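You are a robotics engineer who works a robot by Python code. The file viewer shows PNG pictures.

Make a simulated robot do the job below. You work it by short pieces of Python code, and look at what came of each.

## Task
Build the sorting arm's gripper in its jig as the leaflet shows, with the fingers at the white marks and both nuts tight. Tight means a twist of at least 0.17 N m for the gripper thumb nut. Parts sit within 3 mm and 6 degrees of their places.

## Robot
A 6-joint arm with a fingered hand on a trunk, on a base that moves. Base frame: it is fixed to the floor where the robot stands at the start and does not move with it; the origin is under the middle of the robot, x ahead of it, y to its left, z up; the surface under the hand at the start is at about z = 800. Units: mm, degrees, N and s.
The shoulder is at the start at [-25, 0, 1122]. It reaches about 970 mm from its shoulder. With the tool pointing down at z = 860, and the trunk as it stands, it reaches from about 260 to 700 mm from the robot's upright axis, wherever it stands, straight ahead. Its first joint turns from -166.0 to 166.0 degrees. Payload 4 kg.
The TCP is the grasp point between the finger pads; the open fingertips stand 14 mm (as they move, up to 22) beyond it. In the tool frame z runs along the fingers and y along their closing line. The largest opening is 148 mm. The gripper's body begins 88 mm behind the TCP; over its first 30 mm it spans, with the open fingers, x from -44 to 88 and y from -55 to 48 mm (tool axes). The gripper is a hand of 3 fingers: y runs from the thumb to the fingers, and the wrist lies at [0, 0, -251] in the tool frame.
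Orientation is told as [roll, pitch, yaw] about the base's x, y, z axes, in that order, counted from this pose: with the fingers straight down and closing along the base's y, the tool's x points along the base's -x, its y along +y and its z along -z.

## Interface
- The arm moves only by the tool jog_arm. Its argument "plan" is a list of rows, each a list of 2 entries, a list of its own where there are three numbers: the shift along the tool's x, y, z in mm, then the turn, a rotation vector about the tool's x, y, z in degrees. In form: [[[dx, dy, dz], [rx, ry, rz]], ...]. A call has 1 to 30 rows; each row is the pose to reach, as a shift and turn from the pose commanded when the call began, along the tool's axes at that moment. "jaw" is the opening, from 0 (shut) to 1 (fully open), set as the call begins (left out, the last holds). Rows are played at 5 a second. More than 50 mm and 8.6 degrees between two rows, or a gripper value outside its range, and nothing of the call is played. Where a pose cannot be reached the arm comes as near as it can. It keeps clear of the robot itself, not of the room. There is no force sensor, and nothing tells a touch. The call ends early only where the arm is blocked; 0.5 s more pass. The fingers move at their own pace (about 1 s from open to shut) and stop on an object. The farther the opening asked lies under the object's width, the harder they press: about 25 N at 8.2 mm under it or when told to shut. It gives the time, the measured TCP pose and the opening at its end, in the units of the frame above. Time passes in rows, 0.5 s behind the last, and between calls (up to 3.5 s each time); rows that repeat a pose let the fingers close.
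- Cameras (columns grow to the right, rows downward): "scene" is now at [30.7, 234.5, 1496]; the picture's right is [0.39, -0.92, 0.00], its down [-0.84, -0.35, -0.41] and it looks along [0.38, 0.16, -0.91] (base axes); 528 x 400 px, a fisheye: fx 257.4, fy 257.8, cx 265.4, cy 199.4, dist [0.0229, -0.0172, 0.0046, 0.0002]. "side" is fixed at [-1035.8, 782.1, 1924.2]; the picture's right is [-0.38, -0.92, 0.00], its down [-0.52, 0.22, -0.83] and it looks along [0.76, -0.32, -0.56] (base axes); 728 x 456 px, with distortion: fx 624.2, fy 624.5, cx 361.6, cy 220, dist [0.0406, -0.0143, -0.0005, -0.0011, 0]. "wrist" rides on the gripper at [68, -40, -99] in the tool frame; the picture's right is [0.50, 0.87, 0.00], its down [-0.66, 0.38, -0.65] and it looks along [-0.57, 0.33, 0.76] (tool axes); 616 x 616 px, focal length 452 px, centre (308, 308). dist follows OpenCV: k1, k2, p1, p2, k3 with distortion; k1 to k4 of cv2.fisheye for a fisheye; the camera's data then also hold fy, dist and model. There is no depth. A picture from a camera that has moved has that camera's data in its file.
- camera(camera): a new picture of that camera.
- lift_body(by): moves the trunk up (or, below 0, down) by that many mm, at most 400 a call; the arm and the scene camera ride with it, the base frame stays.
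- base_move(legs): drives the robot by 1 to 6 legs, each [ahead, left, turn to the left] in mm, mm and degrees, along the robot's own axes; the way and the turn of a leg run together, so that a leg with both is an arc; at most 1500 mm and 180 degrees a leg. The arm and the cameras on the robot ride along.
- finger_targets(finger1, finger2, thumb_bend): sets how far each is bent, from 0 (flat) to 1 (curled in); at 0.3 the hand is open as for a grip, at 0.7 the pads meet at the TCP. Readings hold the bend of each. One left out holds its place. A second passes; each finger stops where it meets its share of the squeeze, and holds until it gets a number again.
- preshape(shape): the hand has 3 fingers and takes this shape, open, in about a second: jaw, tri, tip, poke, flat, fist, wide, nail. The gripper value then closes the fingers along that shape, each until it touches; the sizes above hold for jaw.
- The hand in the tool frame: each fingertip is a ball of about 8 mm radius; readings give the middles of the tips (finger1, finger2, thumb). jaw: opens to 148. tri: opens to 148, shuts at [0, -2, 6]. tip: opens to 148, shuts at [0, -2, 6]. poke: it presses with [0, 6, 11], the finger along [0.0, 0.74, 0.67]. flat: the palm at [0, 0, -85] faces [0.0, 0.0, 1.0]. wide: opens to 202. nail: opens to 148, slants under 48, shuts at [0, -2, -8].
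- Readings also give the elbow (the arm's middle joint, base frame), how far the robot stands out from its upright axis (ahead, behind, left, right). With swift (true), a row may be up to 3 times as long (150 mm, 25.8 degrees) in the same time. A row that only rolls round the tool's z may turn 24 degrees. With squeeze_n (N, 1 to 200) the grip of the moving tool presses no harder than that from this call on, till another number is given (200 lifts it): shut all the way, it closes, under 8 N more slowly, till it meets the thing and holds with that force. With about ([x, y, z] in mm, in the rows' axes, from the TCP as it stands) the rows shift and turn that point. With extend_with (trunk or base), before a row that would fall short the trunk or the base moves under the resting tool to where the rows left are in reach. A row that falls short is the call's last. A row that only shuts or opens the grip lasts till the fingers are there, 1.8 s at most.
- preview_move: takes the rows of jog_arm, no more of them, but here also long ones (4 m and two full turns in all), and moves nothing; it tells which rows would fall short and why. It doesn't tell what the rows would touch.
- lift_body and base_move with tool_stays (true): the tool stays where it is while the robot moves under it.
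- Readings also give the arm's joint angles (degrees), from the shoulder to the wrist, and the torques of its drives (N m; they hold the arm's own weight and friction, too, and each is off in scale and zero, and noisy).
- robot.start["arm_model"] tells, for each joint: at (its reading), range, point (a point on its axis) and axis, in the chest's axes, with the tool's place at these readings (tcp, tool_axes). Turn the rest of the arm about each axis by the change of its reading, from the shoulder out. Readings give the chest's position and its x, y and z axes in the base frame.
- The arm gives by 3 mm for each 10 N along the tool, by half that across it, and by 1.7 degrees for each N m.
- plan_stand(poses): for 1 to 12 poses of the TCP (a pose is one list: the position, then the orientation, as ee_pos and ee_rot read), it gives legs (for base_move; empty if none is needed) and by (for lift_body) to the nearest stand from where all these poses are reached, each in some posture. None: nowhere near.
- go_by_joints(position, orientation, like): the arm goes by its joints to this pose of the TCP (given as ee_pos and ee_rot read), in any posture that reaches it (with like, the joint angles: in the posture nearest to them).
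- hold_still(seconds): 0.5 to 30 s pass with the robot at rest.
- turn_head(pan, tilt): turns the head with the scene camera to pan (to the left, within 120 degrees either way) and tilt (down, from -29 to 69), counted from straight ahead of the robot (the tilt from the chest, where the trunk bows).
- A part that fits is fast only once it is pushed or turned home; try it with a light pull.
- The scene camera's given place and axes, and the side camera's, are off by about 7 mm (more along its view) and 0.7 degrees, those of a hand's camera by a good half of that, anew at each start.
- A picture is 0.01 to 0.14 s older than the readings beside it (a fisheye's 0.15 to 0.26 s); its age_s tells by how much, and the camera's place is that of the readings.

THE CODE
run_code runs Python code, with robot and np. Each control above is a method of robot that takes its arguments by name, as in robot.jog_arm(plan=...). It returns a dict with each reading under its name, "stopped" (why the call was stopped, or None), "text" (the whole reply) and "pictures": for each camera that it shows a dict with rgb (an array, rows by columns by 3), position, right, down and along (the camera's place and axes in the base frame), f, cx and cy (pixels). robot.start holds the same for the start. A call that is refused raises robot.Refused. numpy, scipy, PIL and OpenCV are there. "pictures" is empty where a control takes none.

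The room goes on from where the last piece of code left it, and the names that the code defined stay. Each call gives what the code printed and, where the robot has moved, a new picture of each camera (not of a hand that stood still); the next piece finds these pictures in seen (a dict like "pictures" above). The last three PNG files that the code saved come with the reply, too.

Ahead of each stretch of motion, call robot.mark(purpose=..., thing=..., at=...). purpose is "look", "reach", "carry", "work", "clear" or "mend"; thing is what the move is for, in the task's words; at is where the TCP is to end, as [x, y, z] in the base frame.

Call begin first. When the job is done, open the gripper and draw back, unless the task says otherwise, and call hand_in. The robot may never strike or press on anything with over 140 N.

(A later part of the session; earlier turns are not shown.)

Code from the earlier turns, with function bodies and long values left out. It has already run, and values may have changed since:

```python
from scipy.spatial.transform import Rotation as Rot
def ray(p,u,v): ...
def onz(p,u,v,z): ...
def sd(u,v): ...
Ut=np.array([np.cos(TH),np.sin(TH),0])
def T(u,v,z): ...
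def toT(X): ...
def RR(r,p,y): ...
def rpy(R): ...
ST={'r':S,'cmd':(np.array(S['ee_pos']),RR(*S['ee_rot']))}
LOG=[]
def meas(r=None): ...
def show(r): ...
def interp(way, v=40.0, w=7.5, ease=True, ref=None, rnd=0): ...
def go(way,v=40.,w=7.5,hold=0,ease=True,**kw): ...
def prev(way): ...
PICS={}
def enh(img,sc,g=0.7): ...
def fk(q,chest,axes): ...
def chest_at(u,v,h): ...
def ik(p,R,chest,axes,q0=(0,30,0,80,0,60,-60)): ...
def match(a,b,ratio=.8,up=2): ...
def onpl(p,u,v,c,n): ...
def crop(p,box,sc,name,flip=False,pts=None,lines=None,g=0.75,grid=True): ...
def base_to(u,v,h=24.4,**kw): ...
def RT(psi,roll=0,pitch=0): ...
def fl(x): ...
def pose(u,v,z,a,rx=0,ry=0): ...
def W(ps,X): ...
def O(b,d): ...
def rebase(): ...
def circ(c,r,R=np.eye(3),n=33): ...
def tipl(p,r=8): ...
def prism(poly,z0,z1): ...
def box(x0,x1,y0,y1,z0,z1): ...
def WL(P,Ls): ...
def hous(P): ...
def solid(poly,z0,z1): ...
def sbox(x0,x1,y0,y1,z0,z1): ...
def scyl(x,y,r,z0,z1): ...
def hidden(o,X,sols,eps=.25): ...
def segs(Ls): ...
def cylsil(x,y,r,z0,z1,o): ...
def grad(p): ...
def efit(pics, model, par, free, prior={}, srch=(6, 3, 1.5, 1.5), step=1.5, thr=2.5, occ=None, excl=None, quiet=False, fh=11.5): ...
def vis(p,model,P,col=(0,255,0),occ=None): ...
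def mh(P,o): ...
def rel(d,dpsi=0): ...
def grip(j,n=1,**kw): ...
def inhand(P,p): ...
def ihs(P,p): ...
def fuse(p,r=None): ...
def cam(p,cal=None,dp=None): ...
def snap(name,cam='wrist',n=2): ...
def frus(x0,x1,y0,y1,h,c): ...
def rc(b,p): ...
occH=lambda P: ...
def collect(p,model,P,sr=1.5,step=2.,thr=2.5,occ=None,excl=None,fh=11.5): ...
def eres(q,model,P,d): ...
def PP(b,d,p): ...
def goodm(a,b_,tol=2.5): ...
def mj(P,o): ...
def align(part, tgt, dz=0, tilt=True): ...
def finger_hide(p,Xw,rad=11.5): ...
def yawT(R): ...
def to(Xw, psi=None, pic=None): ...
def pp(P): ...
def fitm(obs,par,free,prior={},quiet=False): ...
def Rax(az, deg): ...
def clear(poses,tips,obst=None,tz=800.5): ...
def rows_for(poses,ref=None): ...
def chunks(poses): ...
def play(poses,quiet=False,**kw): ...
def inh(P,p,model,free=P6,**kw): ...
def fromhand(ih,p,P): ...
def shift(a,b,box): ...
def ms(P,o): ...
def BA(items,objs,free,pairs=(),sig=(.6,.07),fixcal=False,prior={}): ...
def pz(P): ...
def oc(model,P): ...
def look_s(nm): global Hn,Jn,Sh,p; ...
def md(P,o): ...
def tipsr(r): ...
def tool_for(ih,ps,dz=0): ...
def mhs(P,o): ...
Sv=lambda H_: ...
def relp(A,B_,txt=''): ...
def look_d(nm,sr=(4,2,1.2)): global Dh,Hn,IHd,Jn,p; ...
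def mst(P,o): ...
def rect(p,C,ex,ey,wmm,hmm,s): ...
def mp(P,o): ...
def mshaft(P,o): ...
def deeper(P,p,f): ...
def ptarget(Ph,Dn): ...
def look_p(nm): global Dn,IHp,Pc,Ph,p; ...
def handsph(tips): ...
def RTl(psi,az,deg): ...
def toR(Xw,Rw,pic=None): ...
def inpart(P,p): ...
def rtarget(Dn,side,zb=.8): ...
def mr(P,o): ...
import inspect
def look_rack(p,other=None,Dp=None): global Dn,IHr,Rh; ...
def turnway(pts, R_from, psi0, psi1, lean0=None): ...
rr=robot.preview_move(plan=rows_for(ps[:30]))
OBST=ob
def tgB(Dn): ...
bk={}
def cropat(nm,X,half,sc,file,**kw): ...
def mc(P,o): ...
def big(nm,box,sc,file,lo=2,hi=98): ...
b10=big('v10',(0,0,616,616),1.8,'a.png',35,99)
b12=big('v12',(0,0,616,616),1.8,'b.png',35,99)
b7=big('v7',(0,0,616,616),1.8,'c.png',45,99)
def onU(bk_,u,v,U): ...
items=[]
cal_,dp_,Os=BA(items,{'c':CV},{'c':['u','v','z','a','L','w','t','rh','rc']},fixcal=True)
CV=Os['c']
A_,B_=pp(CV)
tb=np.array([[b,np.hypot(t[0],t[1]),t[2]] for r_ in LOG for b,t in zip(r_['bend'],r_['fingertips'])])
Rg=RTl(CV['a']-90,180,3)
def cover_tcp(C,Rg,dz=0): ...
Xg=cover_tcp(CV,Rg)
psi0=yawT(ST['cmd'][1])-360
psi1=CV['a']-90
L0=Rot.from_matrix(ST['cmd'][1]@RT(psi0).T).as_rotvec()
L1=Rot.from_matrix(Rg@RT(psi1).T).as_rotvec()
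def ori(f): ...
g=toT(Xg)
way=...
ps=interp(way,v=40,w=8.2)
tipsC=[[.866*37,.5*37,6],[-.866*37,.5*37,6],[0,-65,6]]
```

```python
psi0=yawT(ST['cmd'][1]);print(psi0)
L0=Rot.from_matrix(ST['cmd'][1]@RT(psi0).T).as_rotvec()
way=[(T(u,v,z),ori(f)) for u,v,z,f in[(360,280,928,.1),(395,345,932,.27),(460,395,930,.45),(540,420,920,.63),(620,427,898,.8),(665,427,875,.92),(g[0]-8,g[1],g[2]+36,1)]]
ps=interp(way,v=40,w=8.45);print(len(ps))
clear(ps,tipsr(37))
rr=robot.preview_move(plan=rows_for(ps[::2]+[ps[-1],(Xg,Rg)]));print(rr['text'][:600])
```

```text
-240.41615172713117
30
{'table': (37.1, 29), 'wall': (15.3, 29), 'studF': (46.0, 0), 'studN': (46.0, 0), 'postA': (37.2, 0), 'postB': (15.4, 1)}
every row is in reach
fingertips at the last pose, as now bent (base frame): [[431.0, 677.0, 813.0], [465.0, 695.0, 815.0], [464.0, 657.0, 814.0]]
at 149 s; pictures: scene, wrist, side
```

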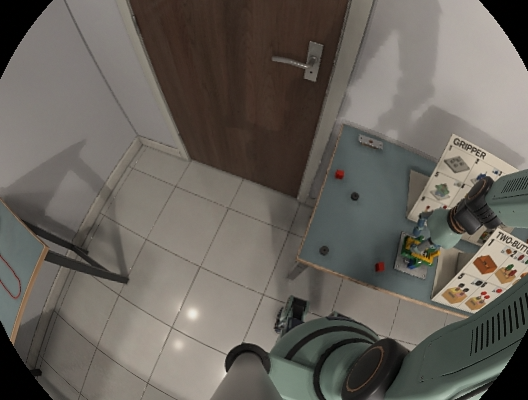

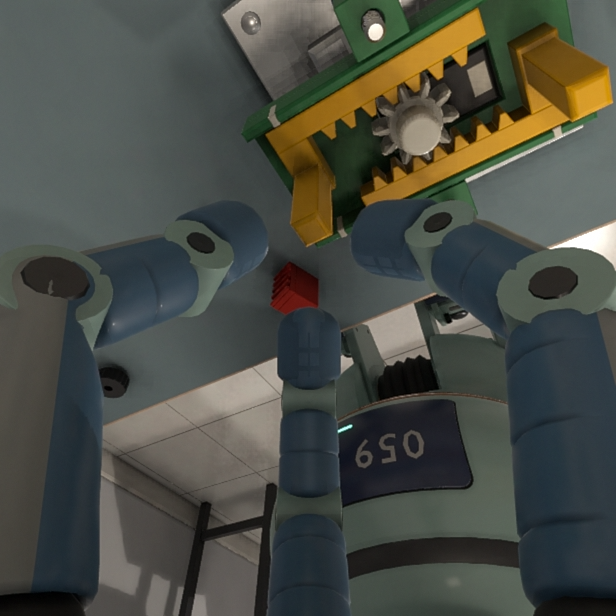

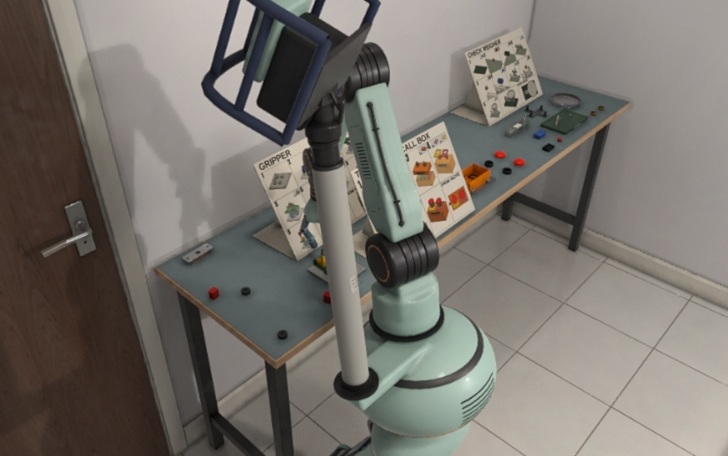

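```python
robot.mark(purpose='reach',thing='gripper cover',at=Xg.tolist())
psa=interp(way[:3],v=40,w=8.2)
r=play(psa,jaw=0.39)
snap('c0')
psb=interp(way[3:],v=40,w=8.2)
r=play(psb)
r=robot.finger_targets(thumb_bend=0.385);ST['r']=r;LOG.append(r);show(r)
p=snap('c1');ST['pic']=p
C1=efit([p],mc,CV,['u','v','z','a'],srch=(8,4,2,1.5))
crop(cam(p),(0,0,616,616),1.7,'a.png',lines=vis(p,mc,C1))
crop(cam(PICS['c0']),(0,0,616,616),1.5,'b.png')
```

```text
t 152.1 pos [257.9, 553.9, 928.7] T [463.7 397.9 928.7] rot [-0.1, 1.1, -105.4] gap 56.8 stopped None
  q [-8.4, 20.6, 0.0, 114.8, -0.5, 36.0, 47.9] tau [-1.76, -15.51, 0.38, -3.17, 0.09, 0.15, 0.01] base [-102.0, 320.0, 23.6] chest [-151.6, 299.6, 1125.0]
  tips [[32.6, 18.0, 5.1], [-32.4, 19.6, 6.6], [0.3, -37.0, 6.1]] bend [0.54, 0.54, 0.55]
t 156.2 pos [444.9, 672.3, 858.5] T [682.9 428.5 858.5] rot [-0.1, -2.9, 29.0] gap 56.8 stopped None
  q [-8.8, 54.9, 0.0, 59.7, -1.9, 54.9, -85.5] tau [-1.56, -24.53, 0.43, -4.24, 0.01, 0.11, 0.05] base [-102.0, 320.0, 23.6] chest [-151.7, 299.7, 1125.1]
  tips [[32.6, 18.0, 5.1], [-32.4, 19.6, 6.6], [0.3, -37.0, 6.1]] bend [0.54, 0.54, 0.55]
t 157.5 pos [446.1, 672.4, 857.6] T [684.  428.1 857.6] rot [-0.3, -3.0, 28.9] gap 78.6 stopped None
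  q [-8.8, 55.0, 0.0, 59.7, -1.9, 54.8, -85.4] tau [-1.52, -23.97, 0.16, -4.31, 0.05, 0.17, 0.02] base [-102.0, 320.0, 23.6] chest [-151.6, 299.7, 1125.0]
  tips [[32.6, 18.0, 5.1], [-32.4, 19.6, 6.6], [-0.2, -69.6, 6.7]] bend [0.54, 0.54, 0.39]
u=688.61(0.05), v=424.32(0.03), z=811.17(0.09), a=94.45(0.04) | n 305 med 0.18
at 157 s; pictures: scene, wrist, side, a.png, b.png
```

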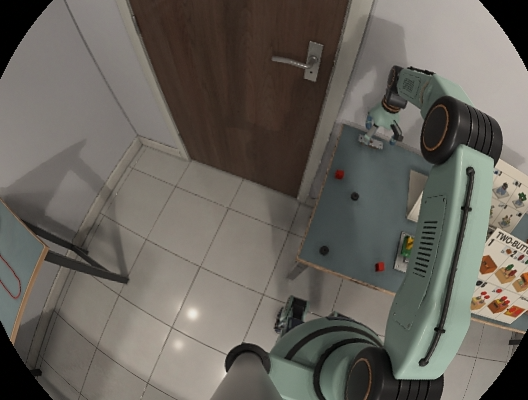

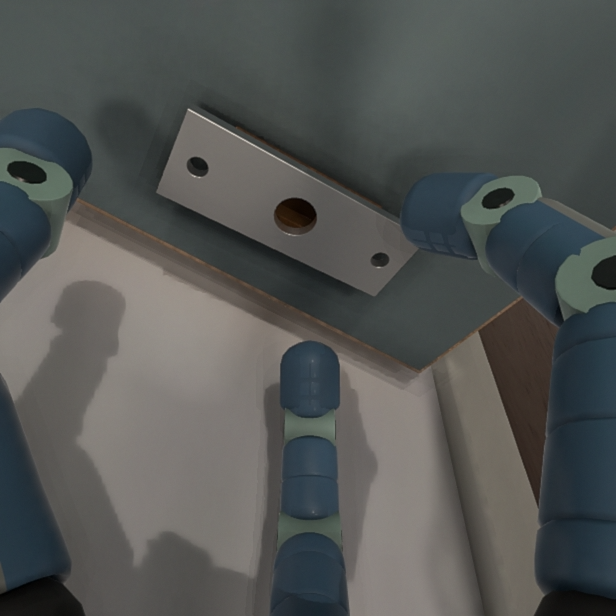

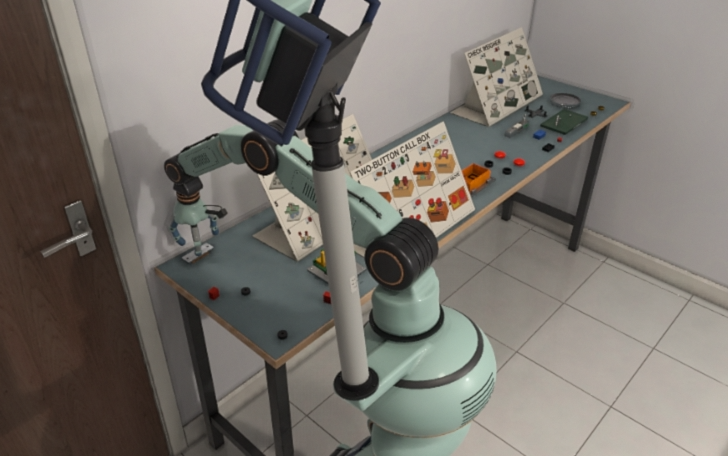

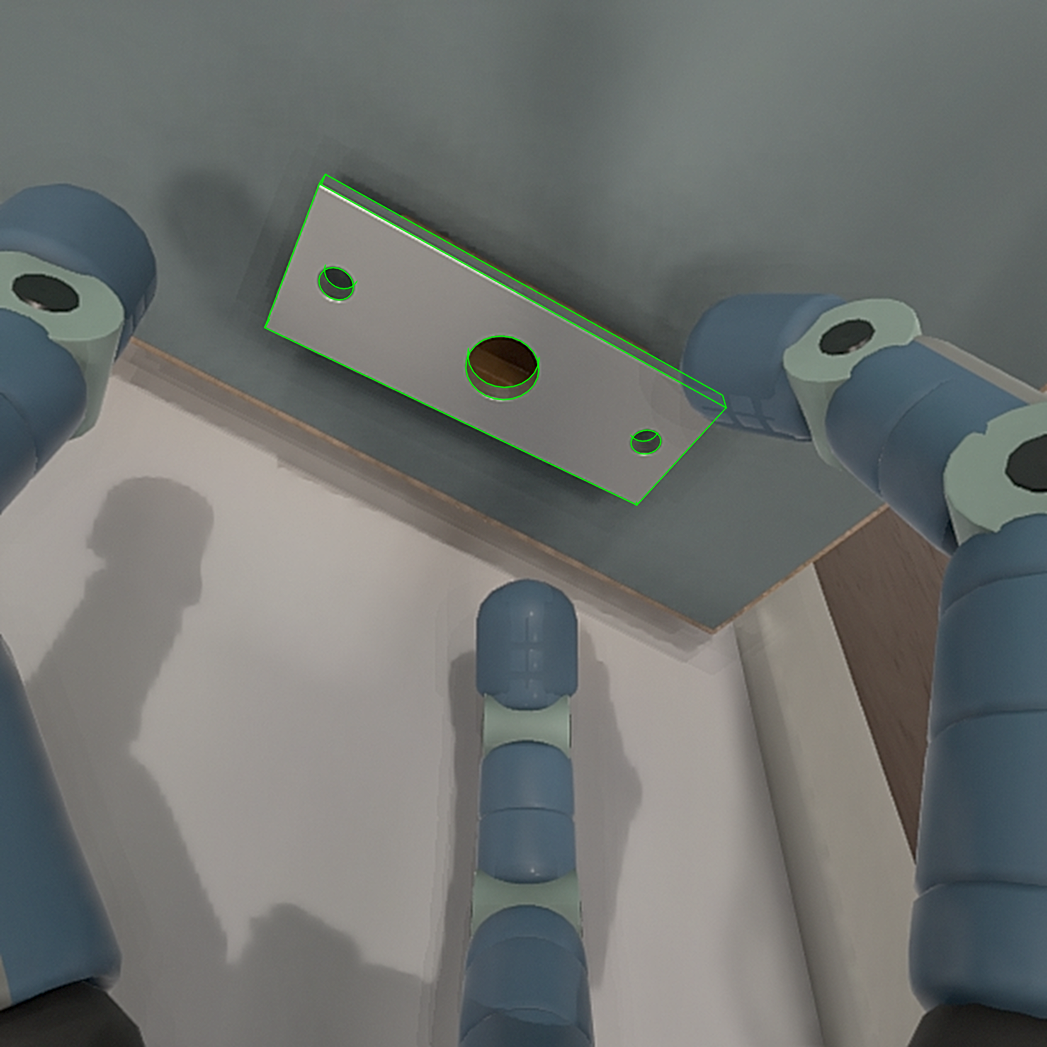

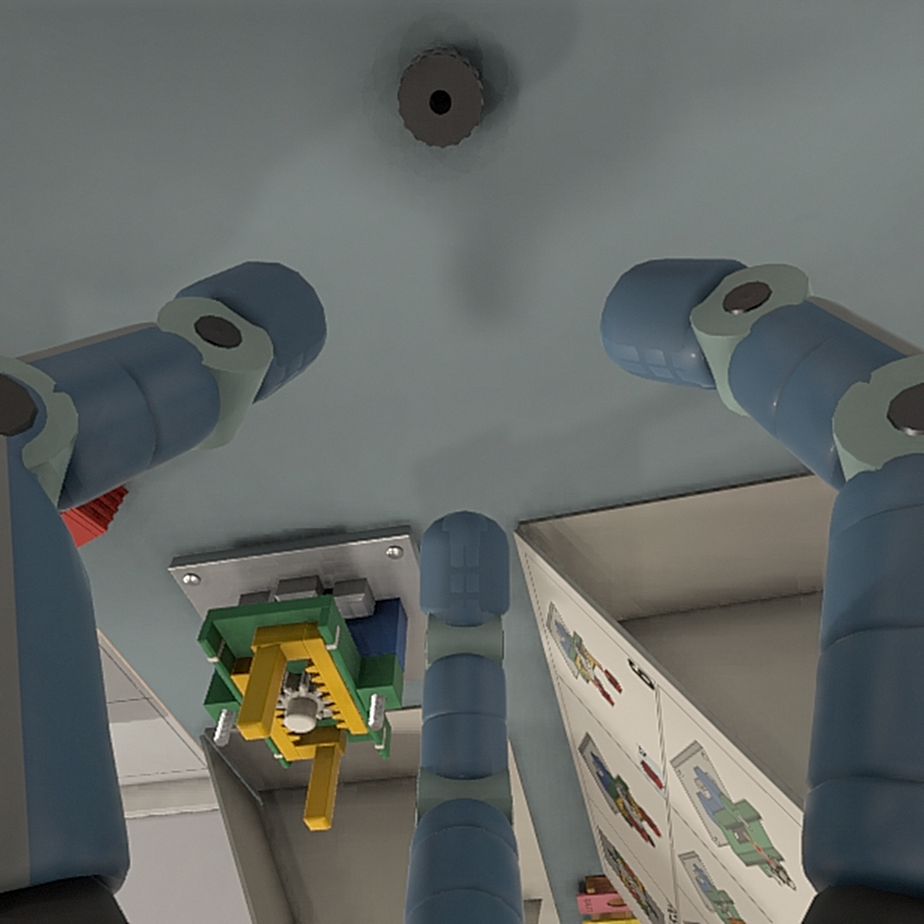

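```python
Rg=RTl(C1['a']-90,180,3);Xg=cover_tcp(C1,Rg)
w1=toR(Xg+[0,0,20],Rg);w2=toR(Xg+[0,0,.5],Rg)
go([w1,w2],v=12)
p=snap('c2');ST['pic']=p
C2=efit([p],mc,C1,['u','v','z','a'],srch=(6,3,1.5,1.5))
def tips_in(P,p):
    a,B_=pp(P);e,R=p['ee'];return np.round([B_.T@(e+R@np.array(t)-a) for t in p['tips']],1)
print(inpart(C2,p),tips_in(C2,p))
crop(cam(p),(0,0,616,616),1.7,'a.png',lines=vis(p,mc,C2)+tipl(p))
```

```text
t 158.8 pos [450.8, 673.9, 820.4] T [688.9 427.5 820.4] rot [-0.3, -3.0, 28.9] gap 78.6 stopped None
  q [-8.7, 59.3, 0.0, 57.1, -1.9, 53.0, -85.4] tau [-2.2, -24.01, 0.44, -4.04, 0.04, 0.12, 0.07] base [-102.0, 320.0, 23.6] chest [-151.5, 299.7, 1125.1]
  tips [[32.6, 18.0, 5.1], [-32.4, 19.6, 6.6], [-0.2, -69.6, 6.7]] bend [0.54, 0.54, 0.39]
u=688.92(0.04), v=424.27(0.03), z=811.37(0.05), a=94.36(0.04) | n 316 med 0.18
[ 3.7 -0.3  3.1] [[ 21.7  32.4   1.7]
 [ 23.4 -32.6   3.6]
 [-65.9  -0.6   2.2]]
at 159 s; pictures: scene, wrist, side, a.png
```

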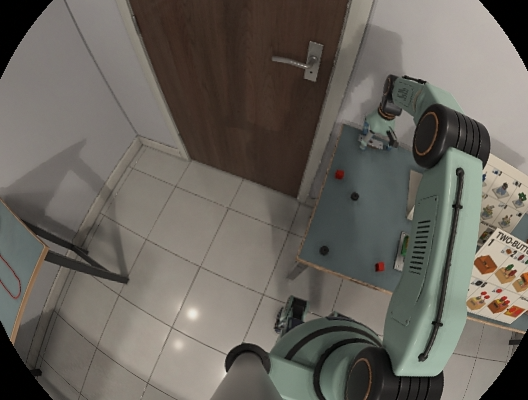

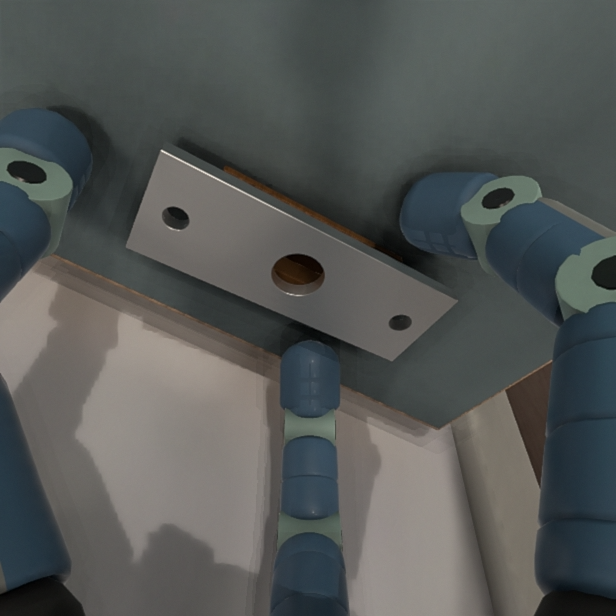

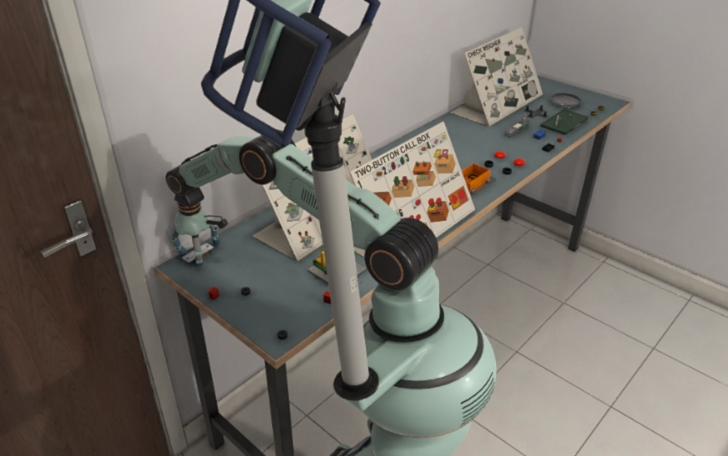

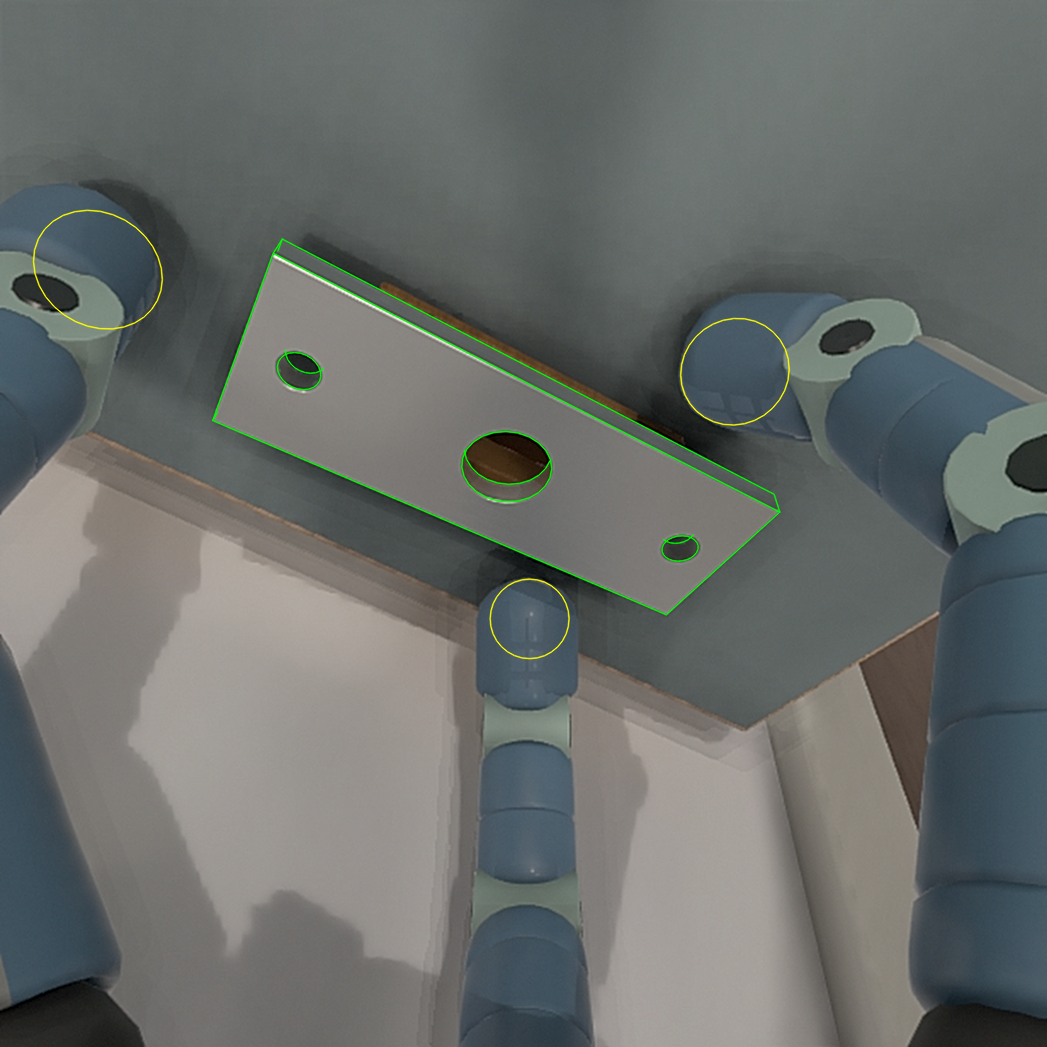

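```python
r=robot.finger_targets(finger1=0.645,finger2=0.645,thumb_bend=0.50);ST['r']=r;LOG.append(r);show(r)
p=snap('c3');ST['pic']=p
Ch=efit([p],mc,C2,['u','v','z','a','rx','ry'],srch=(6,3,1.5,1.5))
print(inpart(Ch,p),tips_in(Ch,p));IHc=inhand(Ch,p);print(ihs(Ch,p))
crop(cam(p),(0,0,616,616),1.7,'a.png',lines=vis(p,mc,Ch)+tipl(p))
```

```text
t 160.1 pos [450.5, 674.2, 820.7] T [688.8 427.9 820.7] rot [-0.3, -3.0, 28.9] gap 47.0 stopped None
  q [-8.7, 59.3, 0.0, 57.2, -1.9, 53.0, -85.4] tau [-1.02, -24.21, 0.31, -4.08, 0.02, 0.18, 0.01] base [-102.0, 320.0, 23.6] chest [-151.6, 299.7, 1125.0]
  tips [[22.8, 11.8, 7.8], [-23.0, 12.1, 8.3], [0.7, -45.6, 5.8]] bend [0.6, 0.6, 0.5]
u=689.91(0.20), v=425.38(0.18), z=810.19(0.29), a=93.93(0.21), rx=-1.25(0.28), ry=0.87(0.28) | n 134 med 0.06
[2.9 1.1 4.3] [[ 14.5  24.    1.5]
 [ 15.2 -21.8   2.3]
 [-42.7   1.4   3.4]]
(array([-1. , -2.9,  9.8]), array([89.5,  1.7, -0.7]))
at 160 s; pictures: scene, wrist, side, a.png
```

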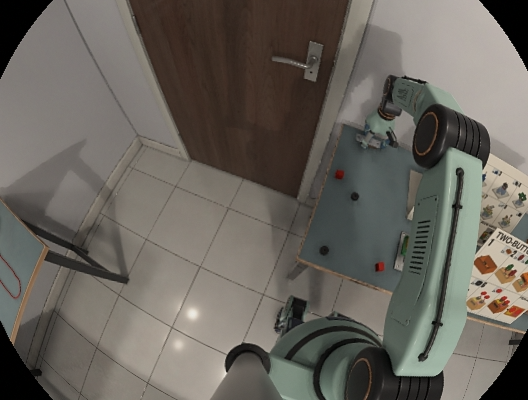

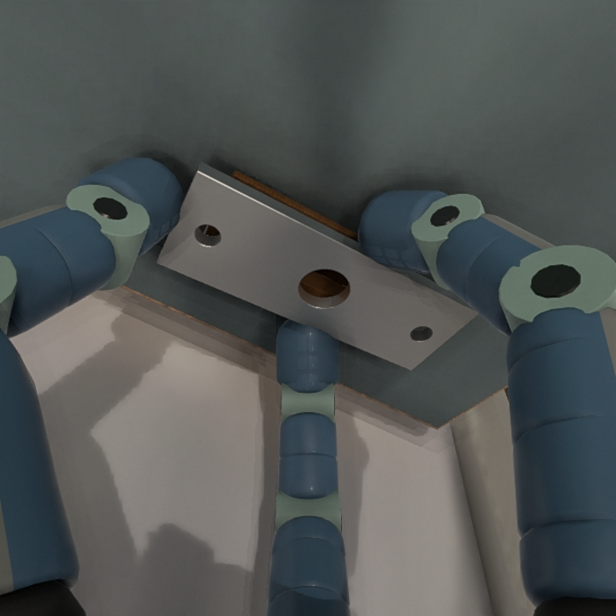

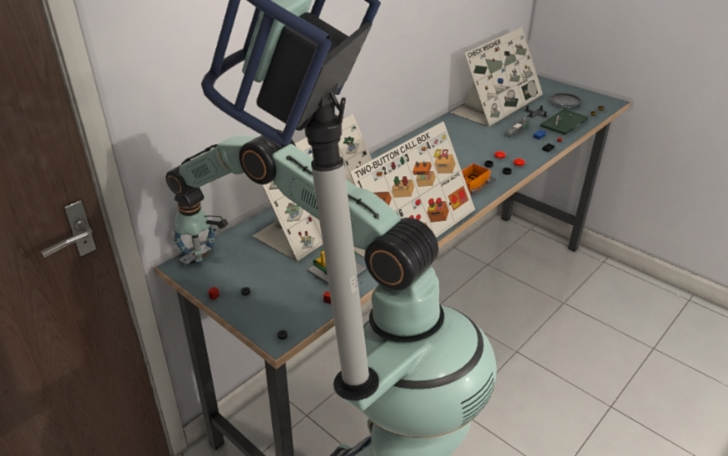

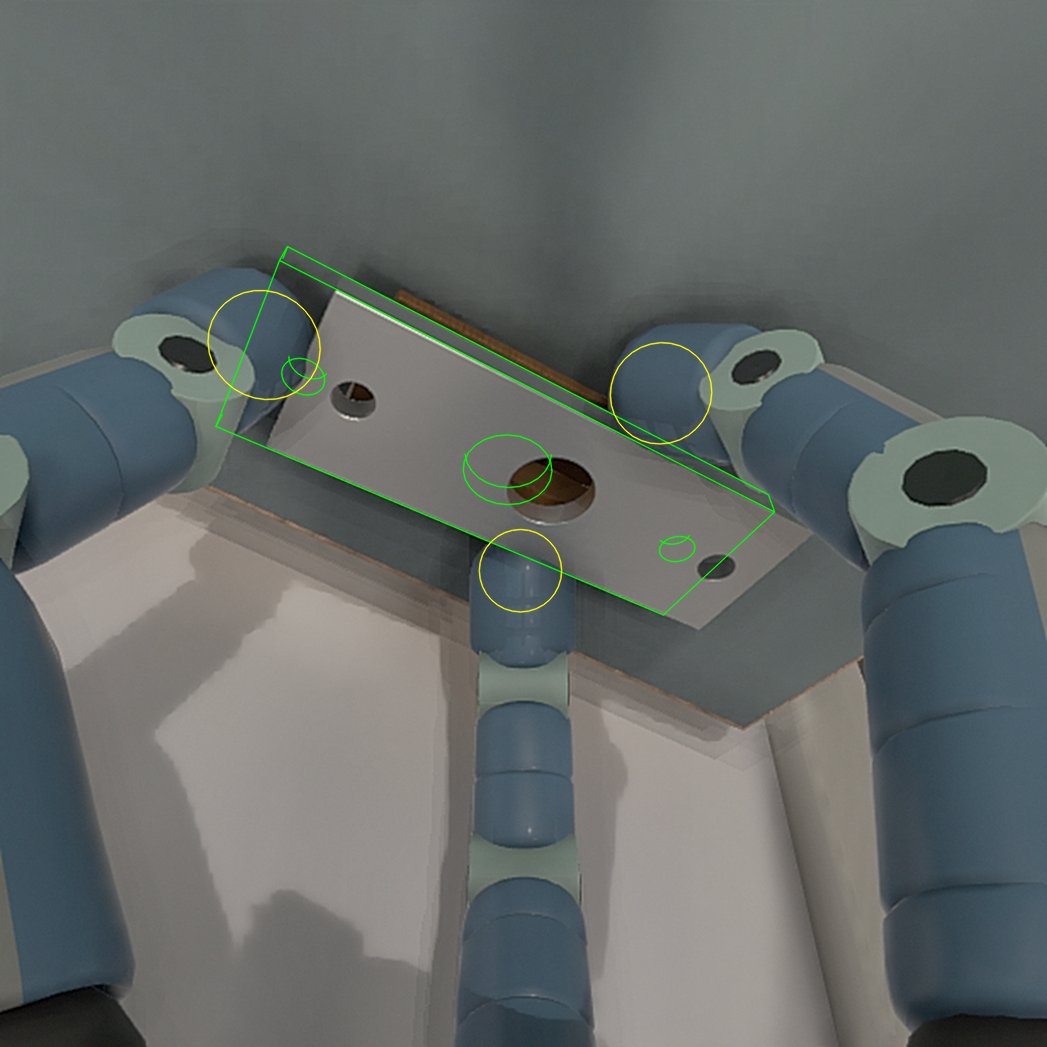

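```python
p=snap('c3b');ST['pic']=p
t=toT(W(pp(C2),(10,0,0))[0])
Ch=efit([p],mc,dict(C2,u=t[0],v=t[1]),['u','v','z','a','rx','ry'],srch=(6,3,1.5,1.5))
print(inpart(Ch,p),tips_in(Ch,p));IHc=inhand(Ch,p);print(ihs(Ch,p));print(shift(PICS['c3'],p,(190,215,230,255)))
crop(cam(p),(100,100,540,420),2.6,'a.png',lines=vis(p,mc,Ch)+tipl(p))
crop(cam(p),(100,100,540,420),2.6,'b.png')
crop(cam(PICS['c2']),(100,100,540,420),2.6,'c.png')
```

```text
u=688.51(0.11), v=433.54(0.06), z=811.19(0.15), a=94.13(0.12), rx=-0.32(0.18), ry=0.60(0.15) | n 249 med 0.17
[-5.3  0.4  3.2] [[  6.4  23.1  -0.1]
 [  6.9 -22.7   1.5]
 [-50.9   0.8   2.5]]
(array([-0.3,  5.3,  8.7]), array([89.7,  2.6, -0.4]))
(0.0, 0.0, 1.0)
at 160 s; pictures: a.png, b.png, c.png
```

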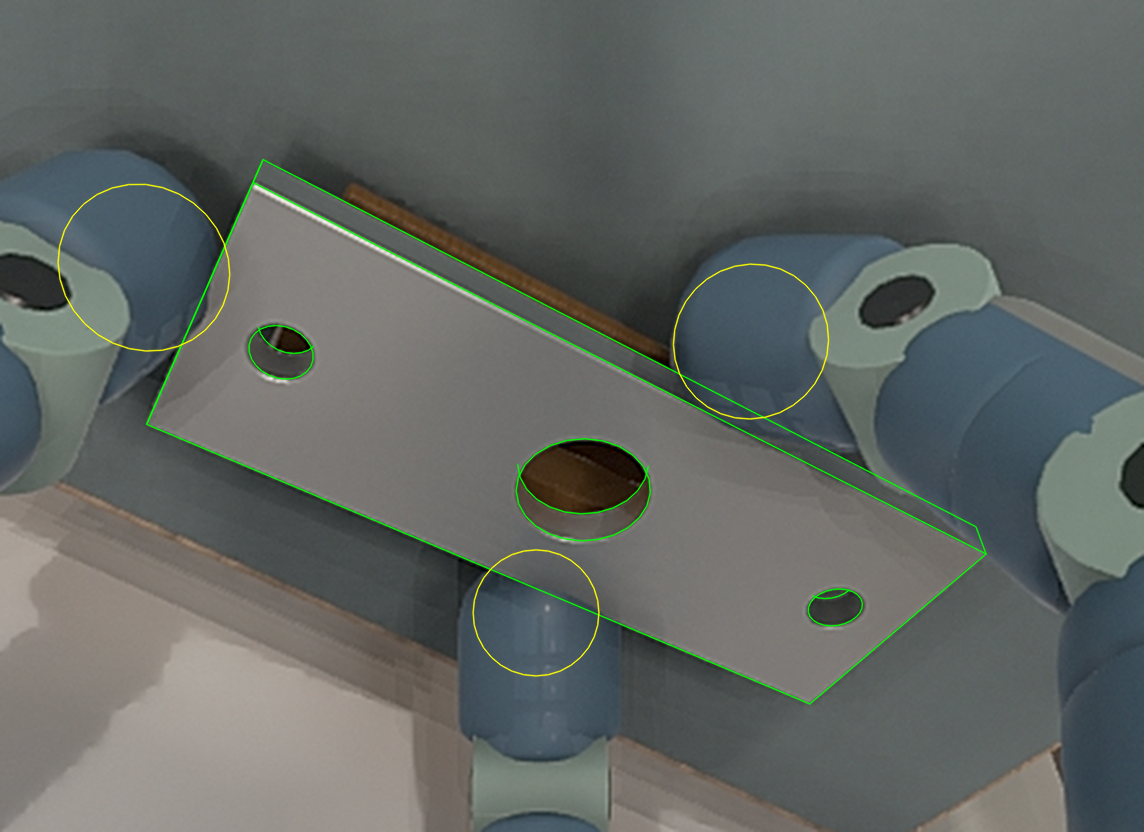

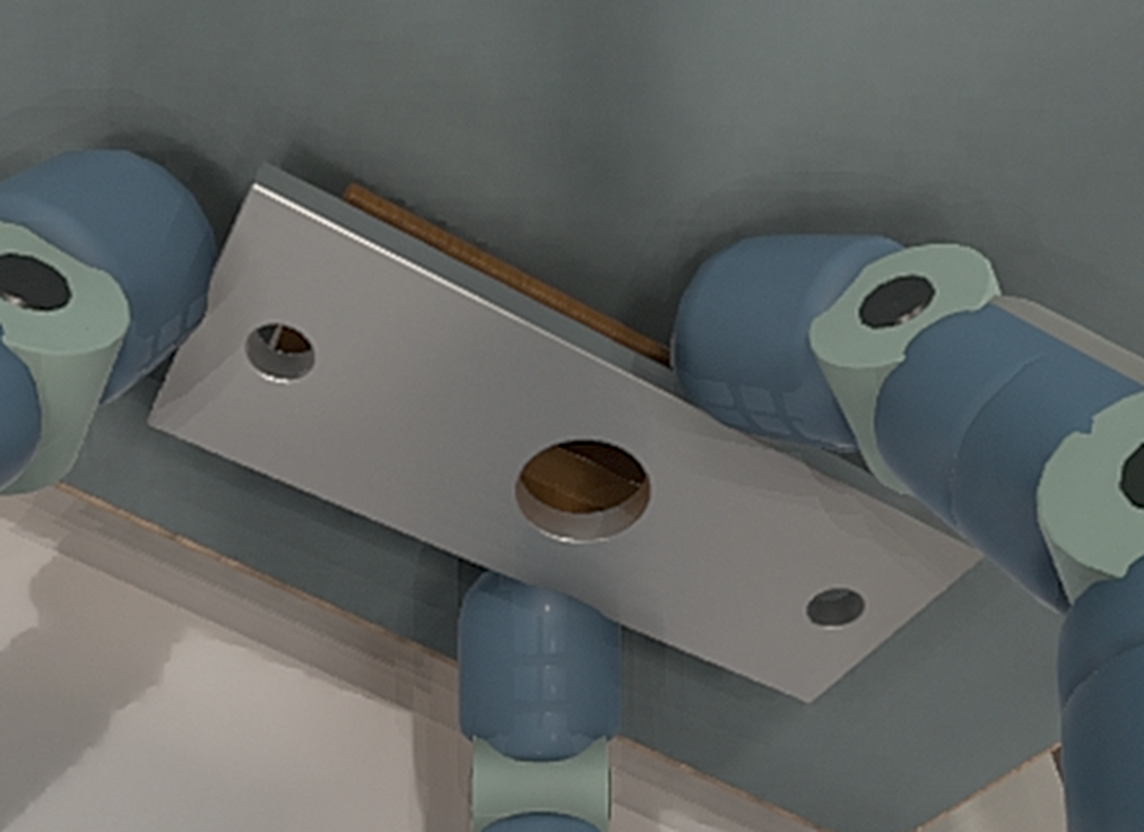

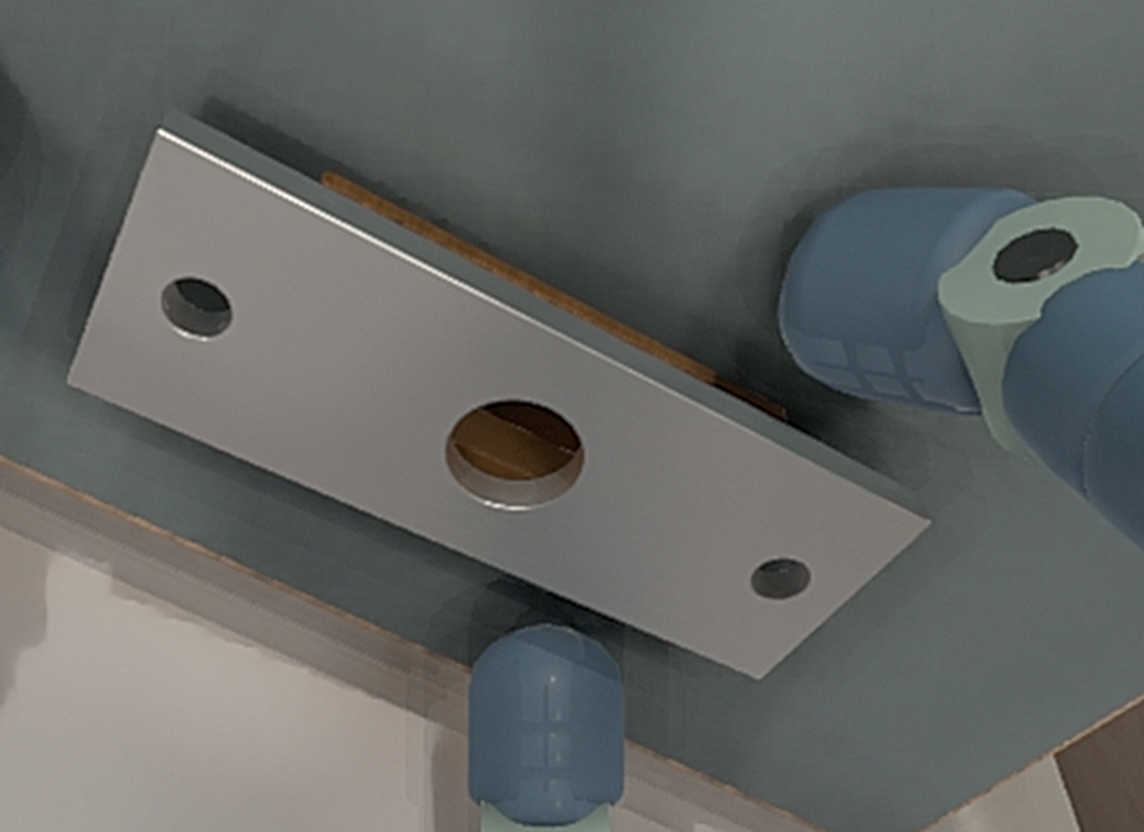

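```python
def ft(**kw):
    r=robot.finger_targets(**kw);ST['r']=r;LOG.append(r);show(r);return r
d=pp(dict(Ch,rx=0,ry=0))[1]@np.array([10.5,-.3,1.0])
robot.mark(purpose='mend',thing='gripper cover',at=(meas()[0]+d).tolist())
ft(finger1=0.565,finger2=0.565,thumb_bend=0.42)
go([(ST['cmd'][0]+d,ST['cmd'][1])],v=6,ease=False)
p=snap('c4');ST['pic']=p
C4=efit([p],mc,dict(Ch,rx=0,ry=0),['u','v','z','a'],srch=(6,3,1.5,1.5))
print(inpart(C4,p),tips_in(C4,p))
crop(cam(p),(60,100,540,420),2.3,'a.png',lines=vis(p,mc,C4)+tipl(p))
```

```text
t 161.1 pos [450.6, 674.1, 820.5] T [688.8 427.7 820.5] rot [-0.3, -3.0, 28.9] gap 67.0 stopped None
  q [-8.7, 59.3, 0.0, 57.2, -1.9, 53.0, -85.4] tau [-1.31, -24.42, 0.37, -4.16, 0.08, 0.17, 0.03] base [-102.0, 320.0, 23.6] chest [-151.6, 299.7, 1125.0]
  tips [[29.0, 17.5, 6.3], [-29.7, 16.7, 6.7], [0.4, -60.0, 6.5]] bend [0.56, 0.56, 0.44]
t 161.9 pos [445.6, 682.5, 821.2] T [687.7 437.5 821.2] rot [-0.3, -3.0, 28.9] gap 67.5 stopped None
  q [-9.5, 59.4, 0.0, 56.8, -2.1, 53.2, -84.5] tau [-1.71, -24.26, 0.28, -4.51, 0.09, 0.23, 0.04] base [-102.0, 320.0, 23.6] chest [-151.6, 299.7, 1125.0]
  tips [[29.0, 17.5, 6.3], [-30.2, 16.8, 6.1], [0.4, -60.0, 6.5]] bend [0.56, 0.56, 0.44]
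u=687.82(0.04), v=433.84(0.02), z=811.50(0.05), a=93.98(0.04) | n 304 med 0.16
[ 4.  -0.3  4. ] [[ 21.2  28.8   1.6]
 [ 21.  -30.4   4.9]
 [-56.   -0.5   3.2]]
at 162 s; pictures: scene, wrist, side, a.png
```

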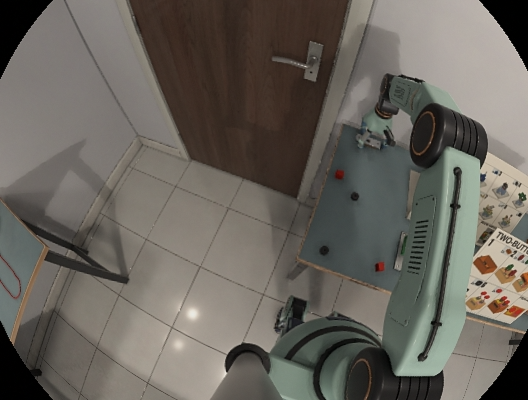

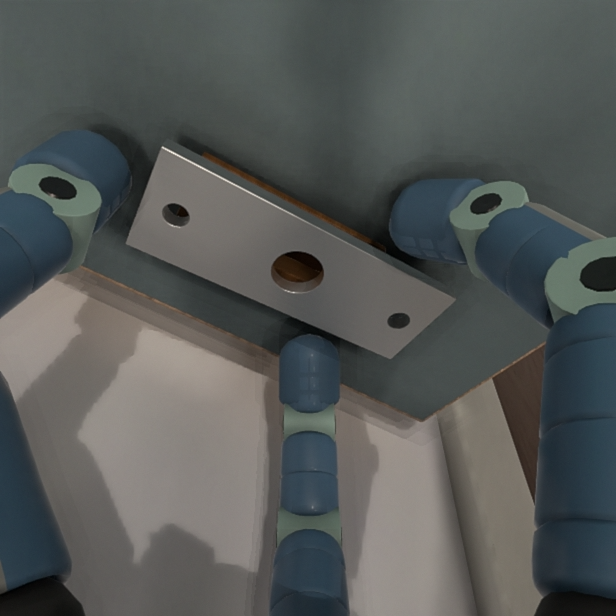

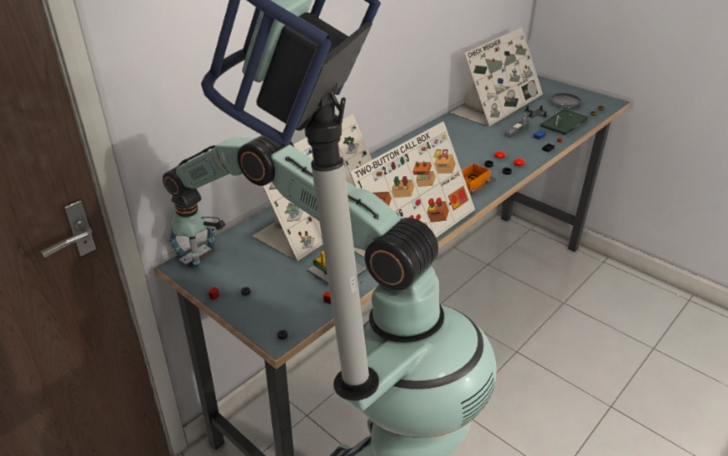

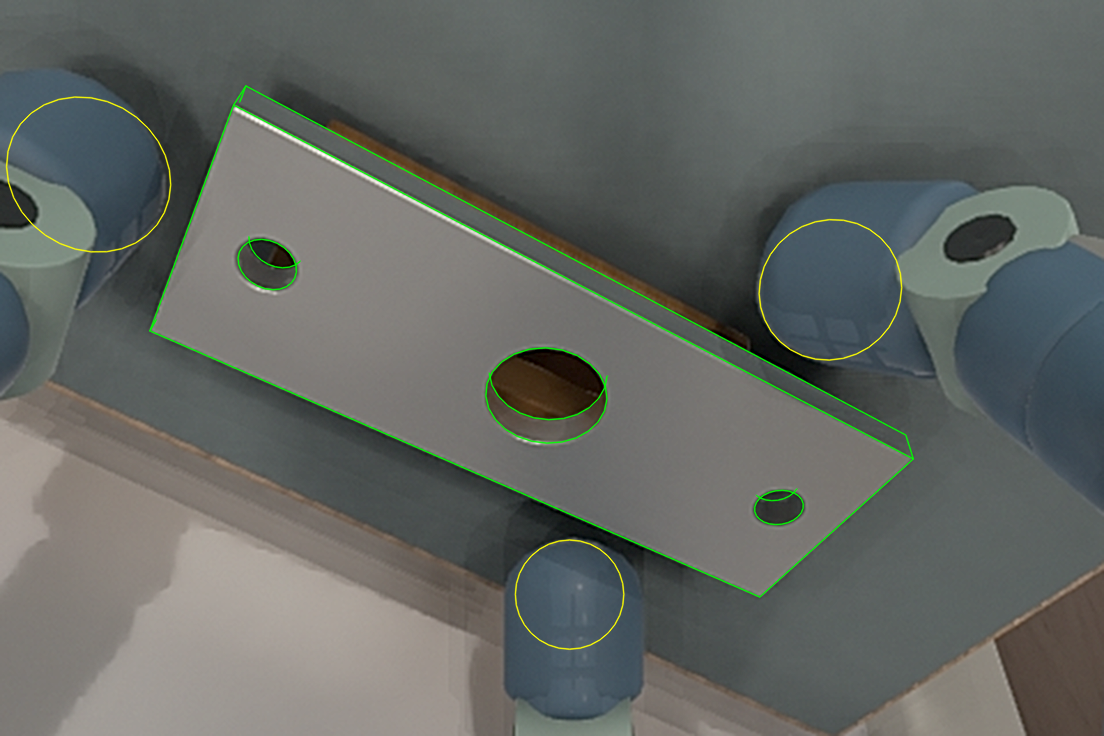

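```python
robot.mark(purpose='reach',thing='gripper cover',at=meas()[0].tolist())
ft(finger1=0.645,finger2=0.645,thumb_bend=0.454)
p=snap('c5');ST['pic']=p
Ch=efit([p],mc,C4,['u','v','z','a','rx','ry'],srch=(8,4,2,1.5))
print(inpart(Ch,p),tips_in(Ch,p));IHc=inhand(Ch,p);print(ihs(Ch,p))
crop(cam(p),(60,100,540,420),2.3,'a.png',lines=vis(p,mc,Ch)+tipl(p))
```

```text
t 163.2 pos [445.5, 682.7, 821.7] T [687.7 437.7 821.7] rot [-0.3, -3.0, 28.9] gap 54.6 stopped None
  q [-9.5, 59.4, 0.0, 56.8, -2.1, 53.3, -84.5] tau [-1.37, -24.16, 0.27, -3.86, -0.02, 0.19, 0.07] base [-102.0, 320.0, 23.6] chest [-151.7, 299.6, 1125.1]
  tips [[22.4, 10.6, 7.0], [-22.0, 11.9, 7.5], [-0.5, -55.6, 7.2]] bend [0.6, 0.6, 0.45]
u=687.98(0.10), v=434.82(0.04), z=811.24(0.14), a=93.80(0.12), rx=-0.23(0.17), ry=-0.07(0.16) | n 250 med 0.17
[3.2 0.1 4.6] [[ 13.5  22.5   2. ]
 [ 15.3 -21.9   3.6]
 [-52.4  -1.2   3.2]]
(array([ 0.2, -3.1, 10.1]), array([89.3,  2.7,  0.3]))
at 163 s; pictures: scene, wrist, side, a.png
```

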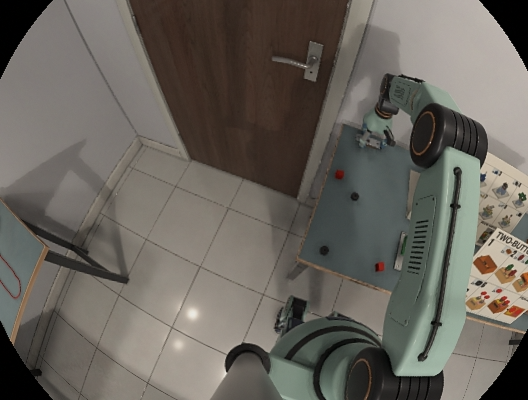

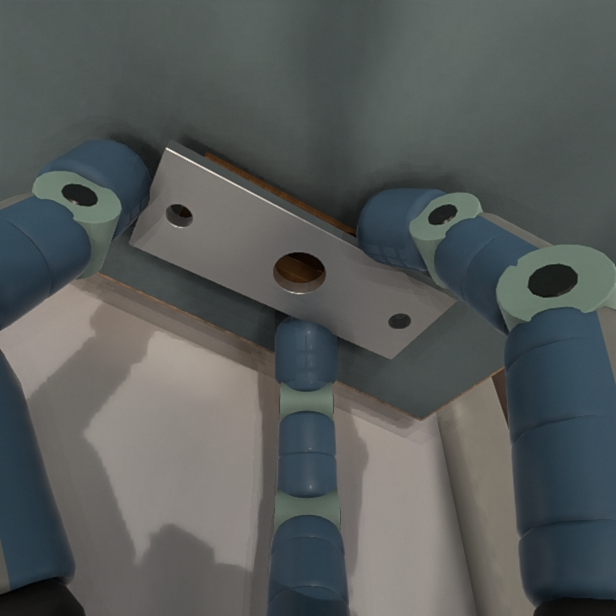

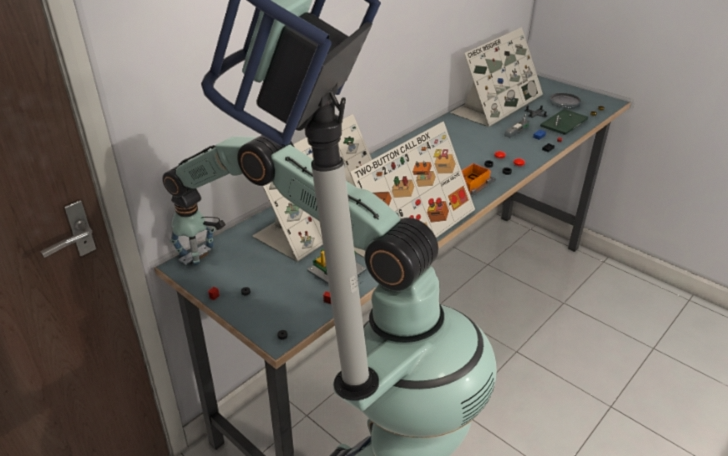

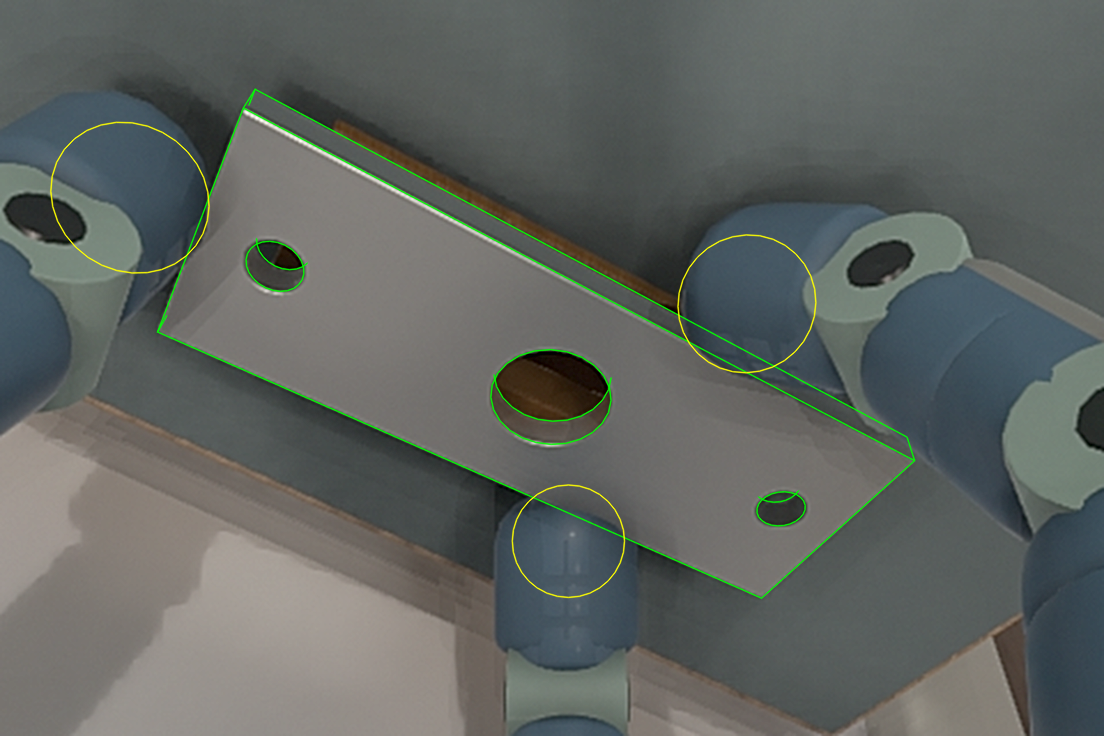

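```python
robot.mark(purpose='carry',thing='gripper cover',at=T(357.6,203.4,876).tolist())
go([rel((-1,0,12))],v=5,ease=False)
p=snap('c6');ST['pic']=p
Ch=efit([p],mc,fromhand(IHc,p,Ch),['u','v','z','a','rx','ry'],srch=(8,4,2,1.5))
print(inpart(Ch,p),tips_in(Ch,p));IHc=inhand(Ch,p);print(ihs(Ch,p))
crop(cam(p),(60,100,540,420),2.3,'a.png',lines=vis(p,mc,Ch)+tipl(p))
```

```text
t 164.2 pos [445.5, 682.3, 832.3] T [687.6 437.3 832.3] rot [-0.3, -3.0, 28.9] gap 54.3 stopped None
  q [-9.6, 58.1, 0.0, 57.6, -2.1, 53.7, -84.5] tau [-1.18, -24.1, 0.2, -4.5, 0.07, 0.21, -0.03] base [-102.0, 320.0, 23.6] chest [-151.6, 299.7, 1125.0]
  tips [[22.4, 12.3, 7.1], [-23.3, 12.3, 7.7], [-0.2, -53.8, 6.0]] bend [0.6, 0.6, 0.46]
u=687.58(0.10), v=435.96(0.04), z=821.30(0.14), a=93.64(0.11), rx=0.09(0.16), ry=0.13(0.15) | n 253 med 0.13
[2.3 0.2 5. ] [[ 14.3  22.7   2.2]
 [ 14.9 -23.    4. ]
 [-51.5  -0.8   4.6]]
(array([ 0.1, -2.3, 10.5]), array([89.2,  3. ,  0.1]))
at 164 s; pictures: scene, wrist, side, a.png
```

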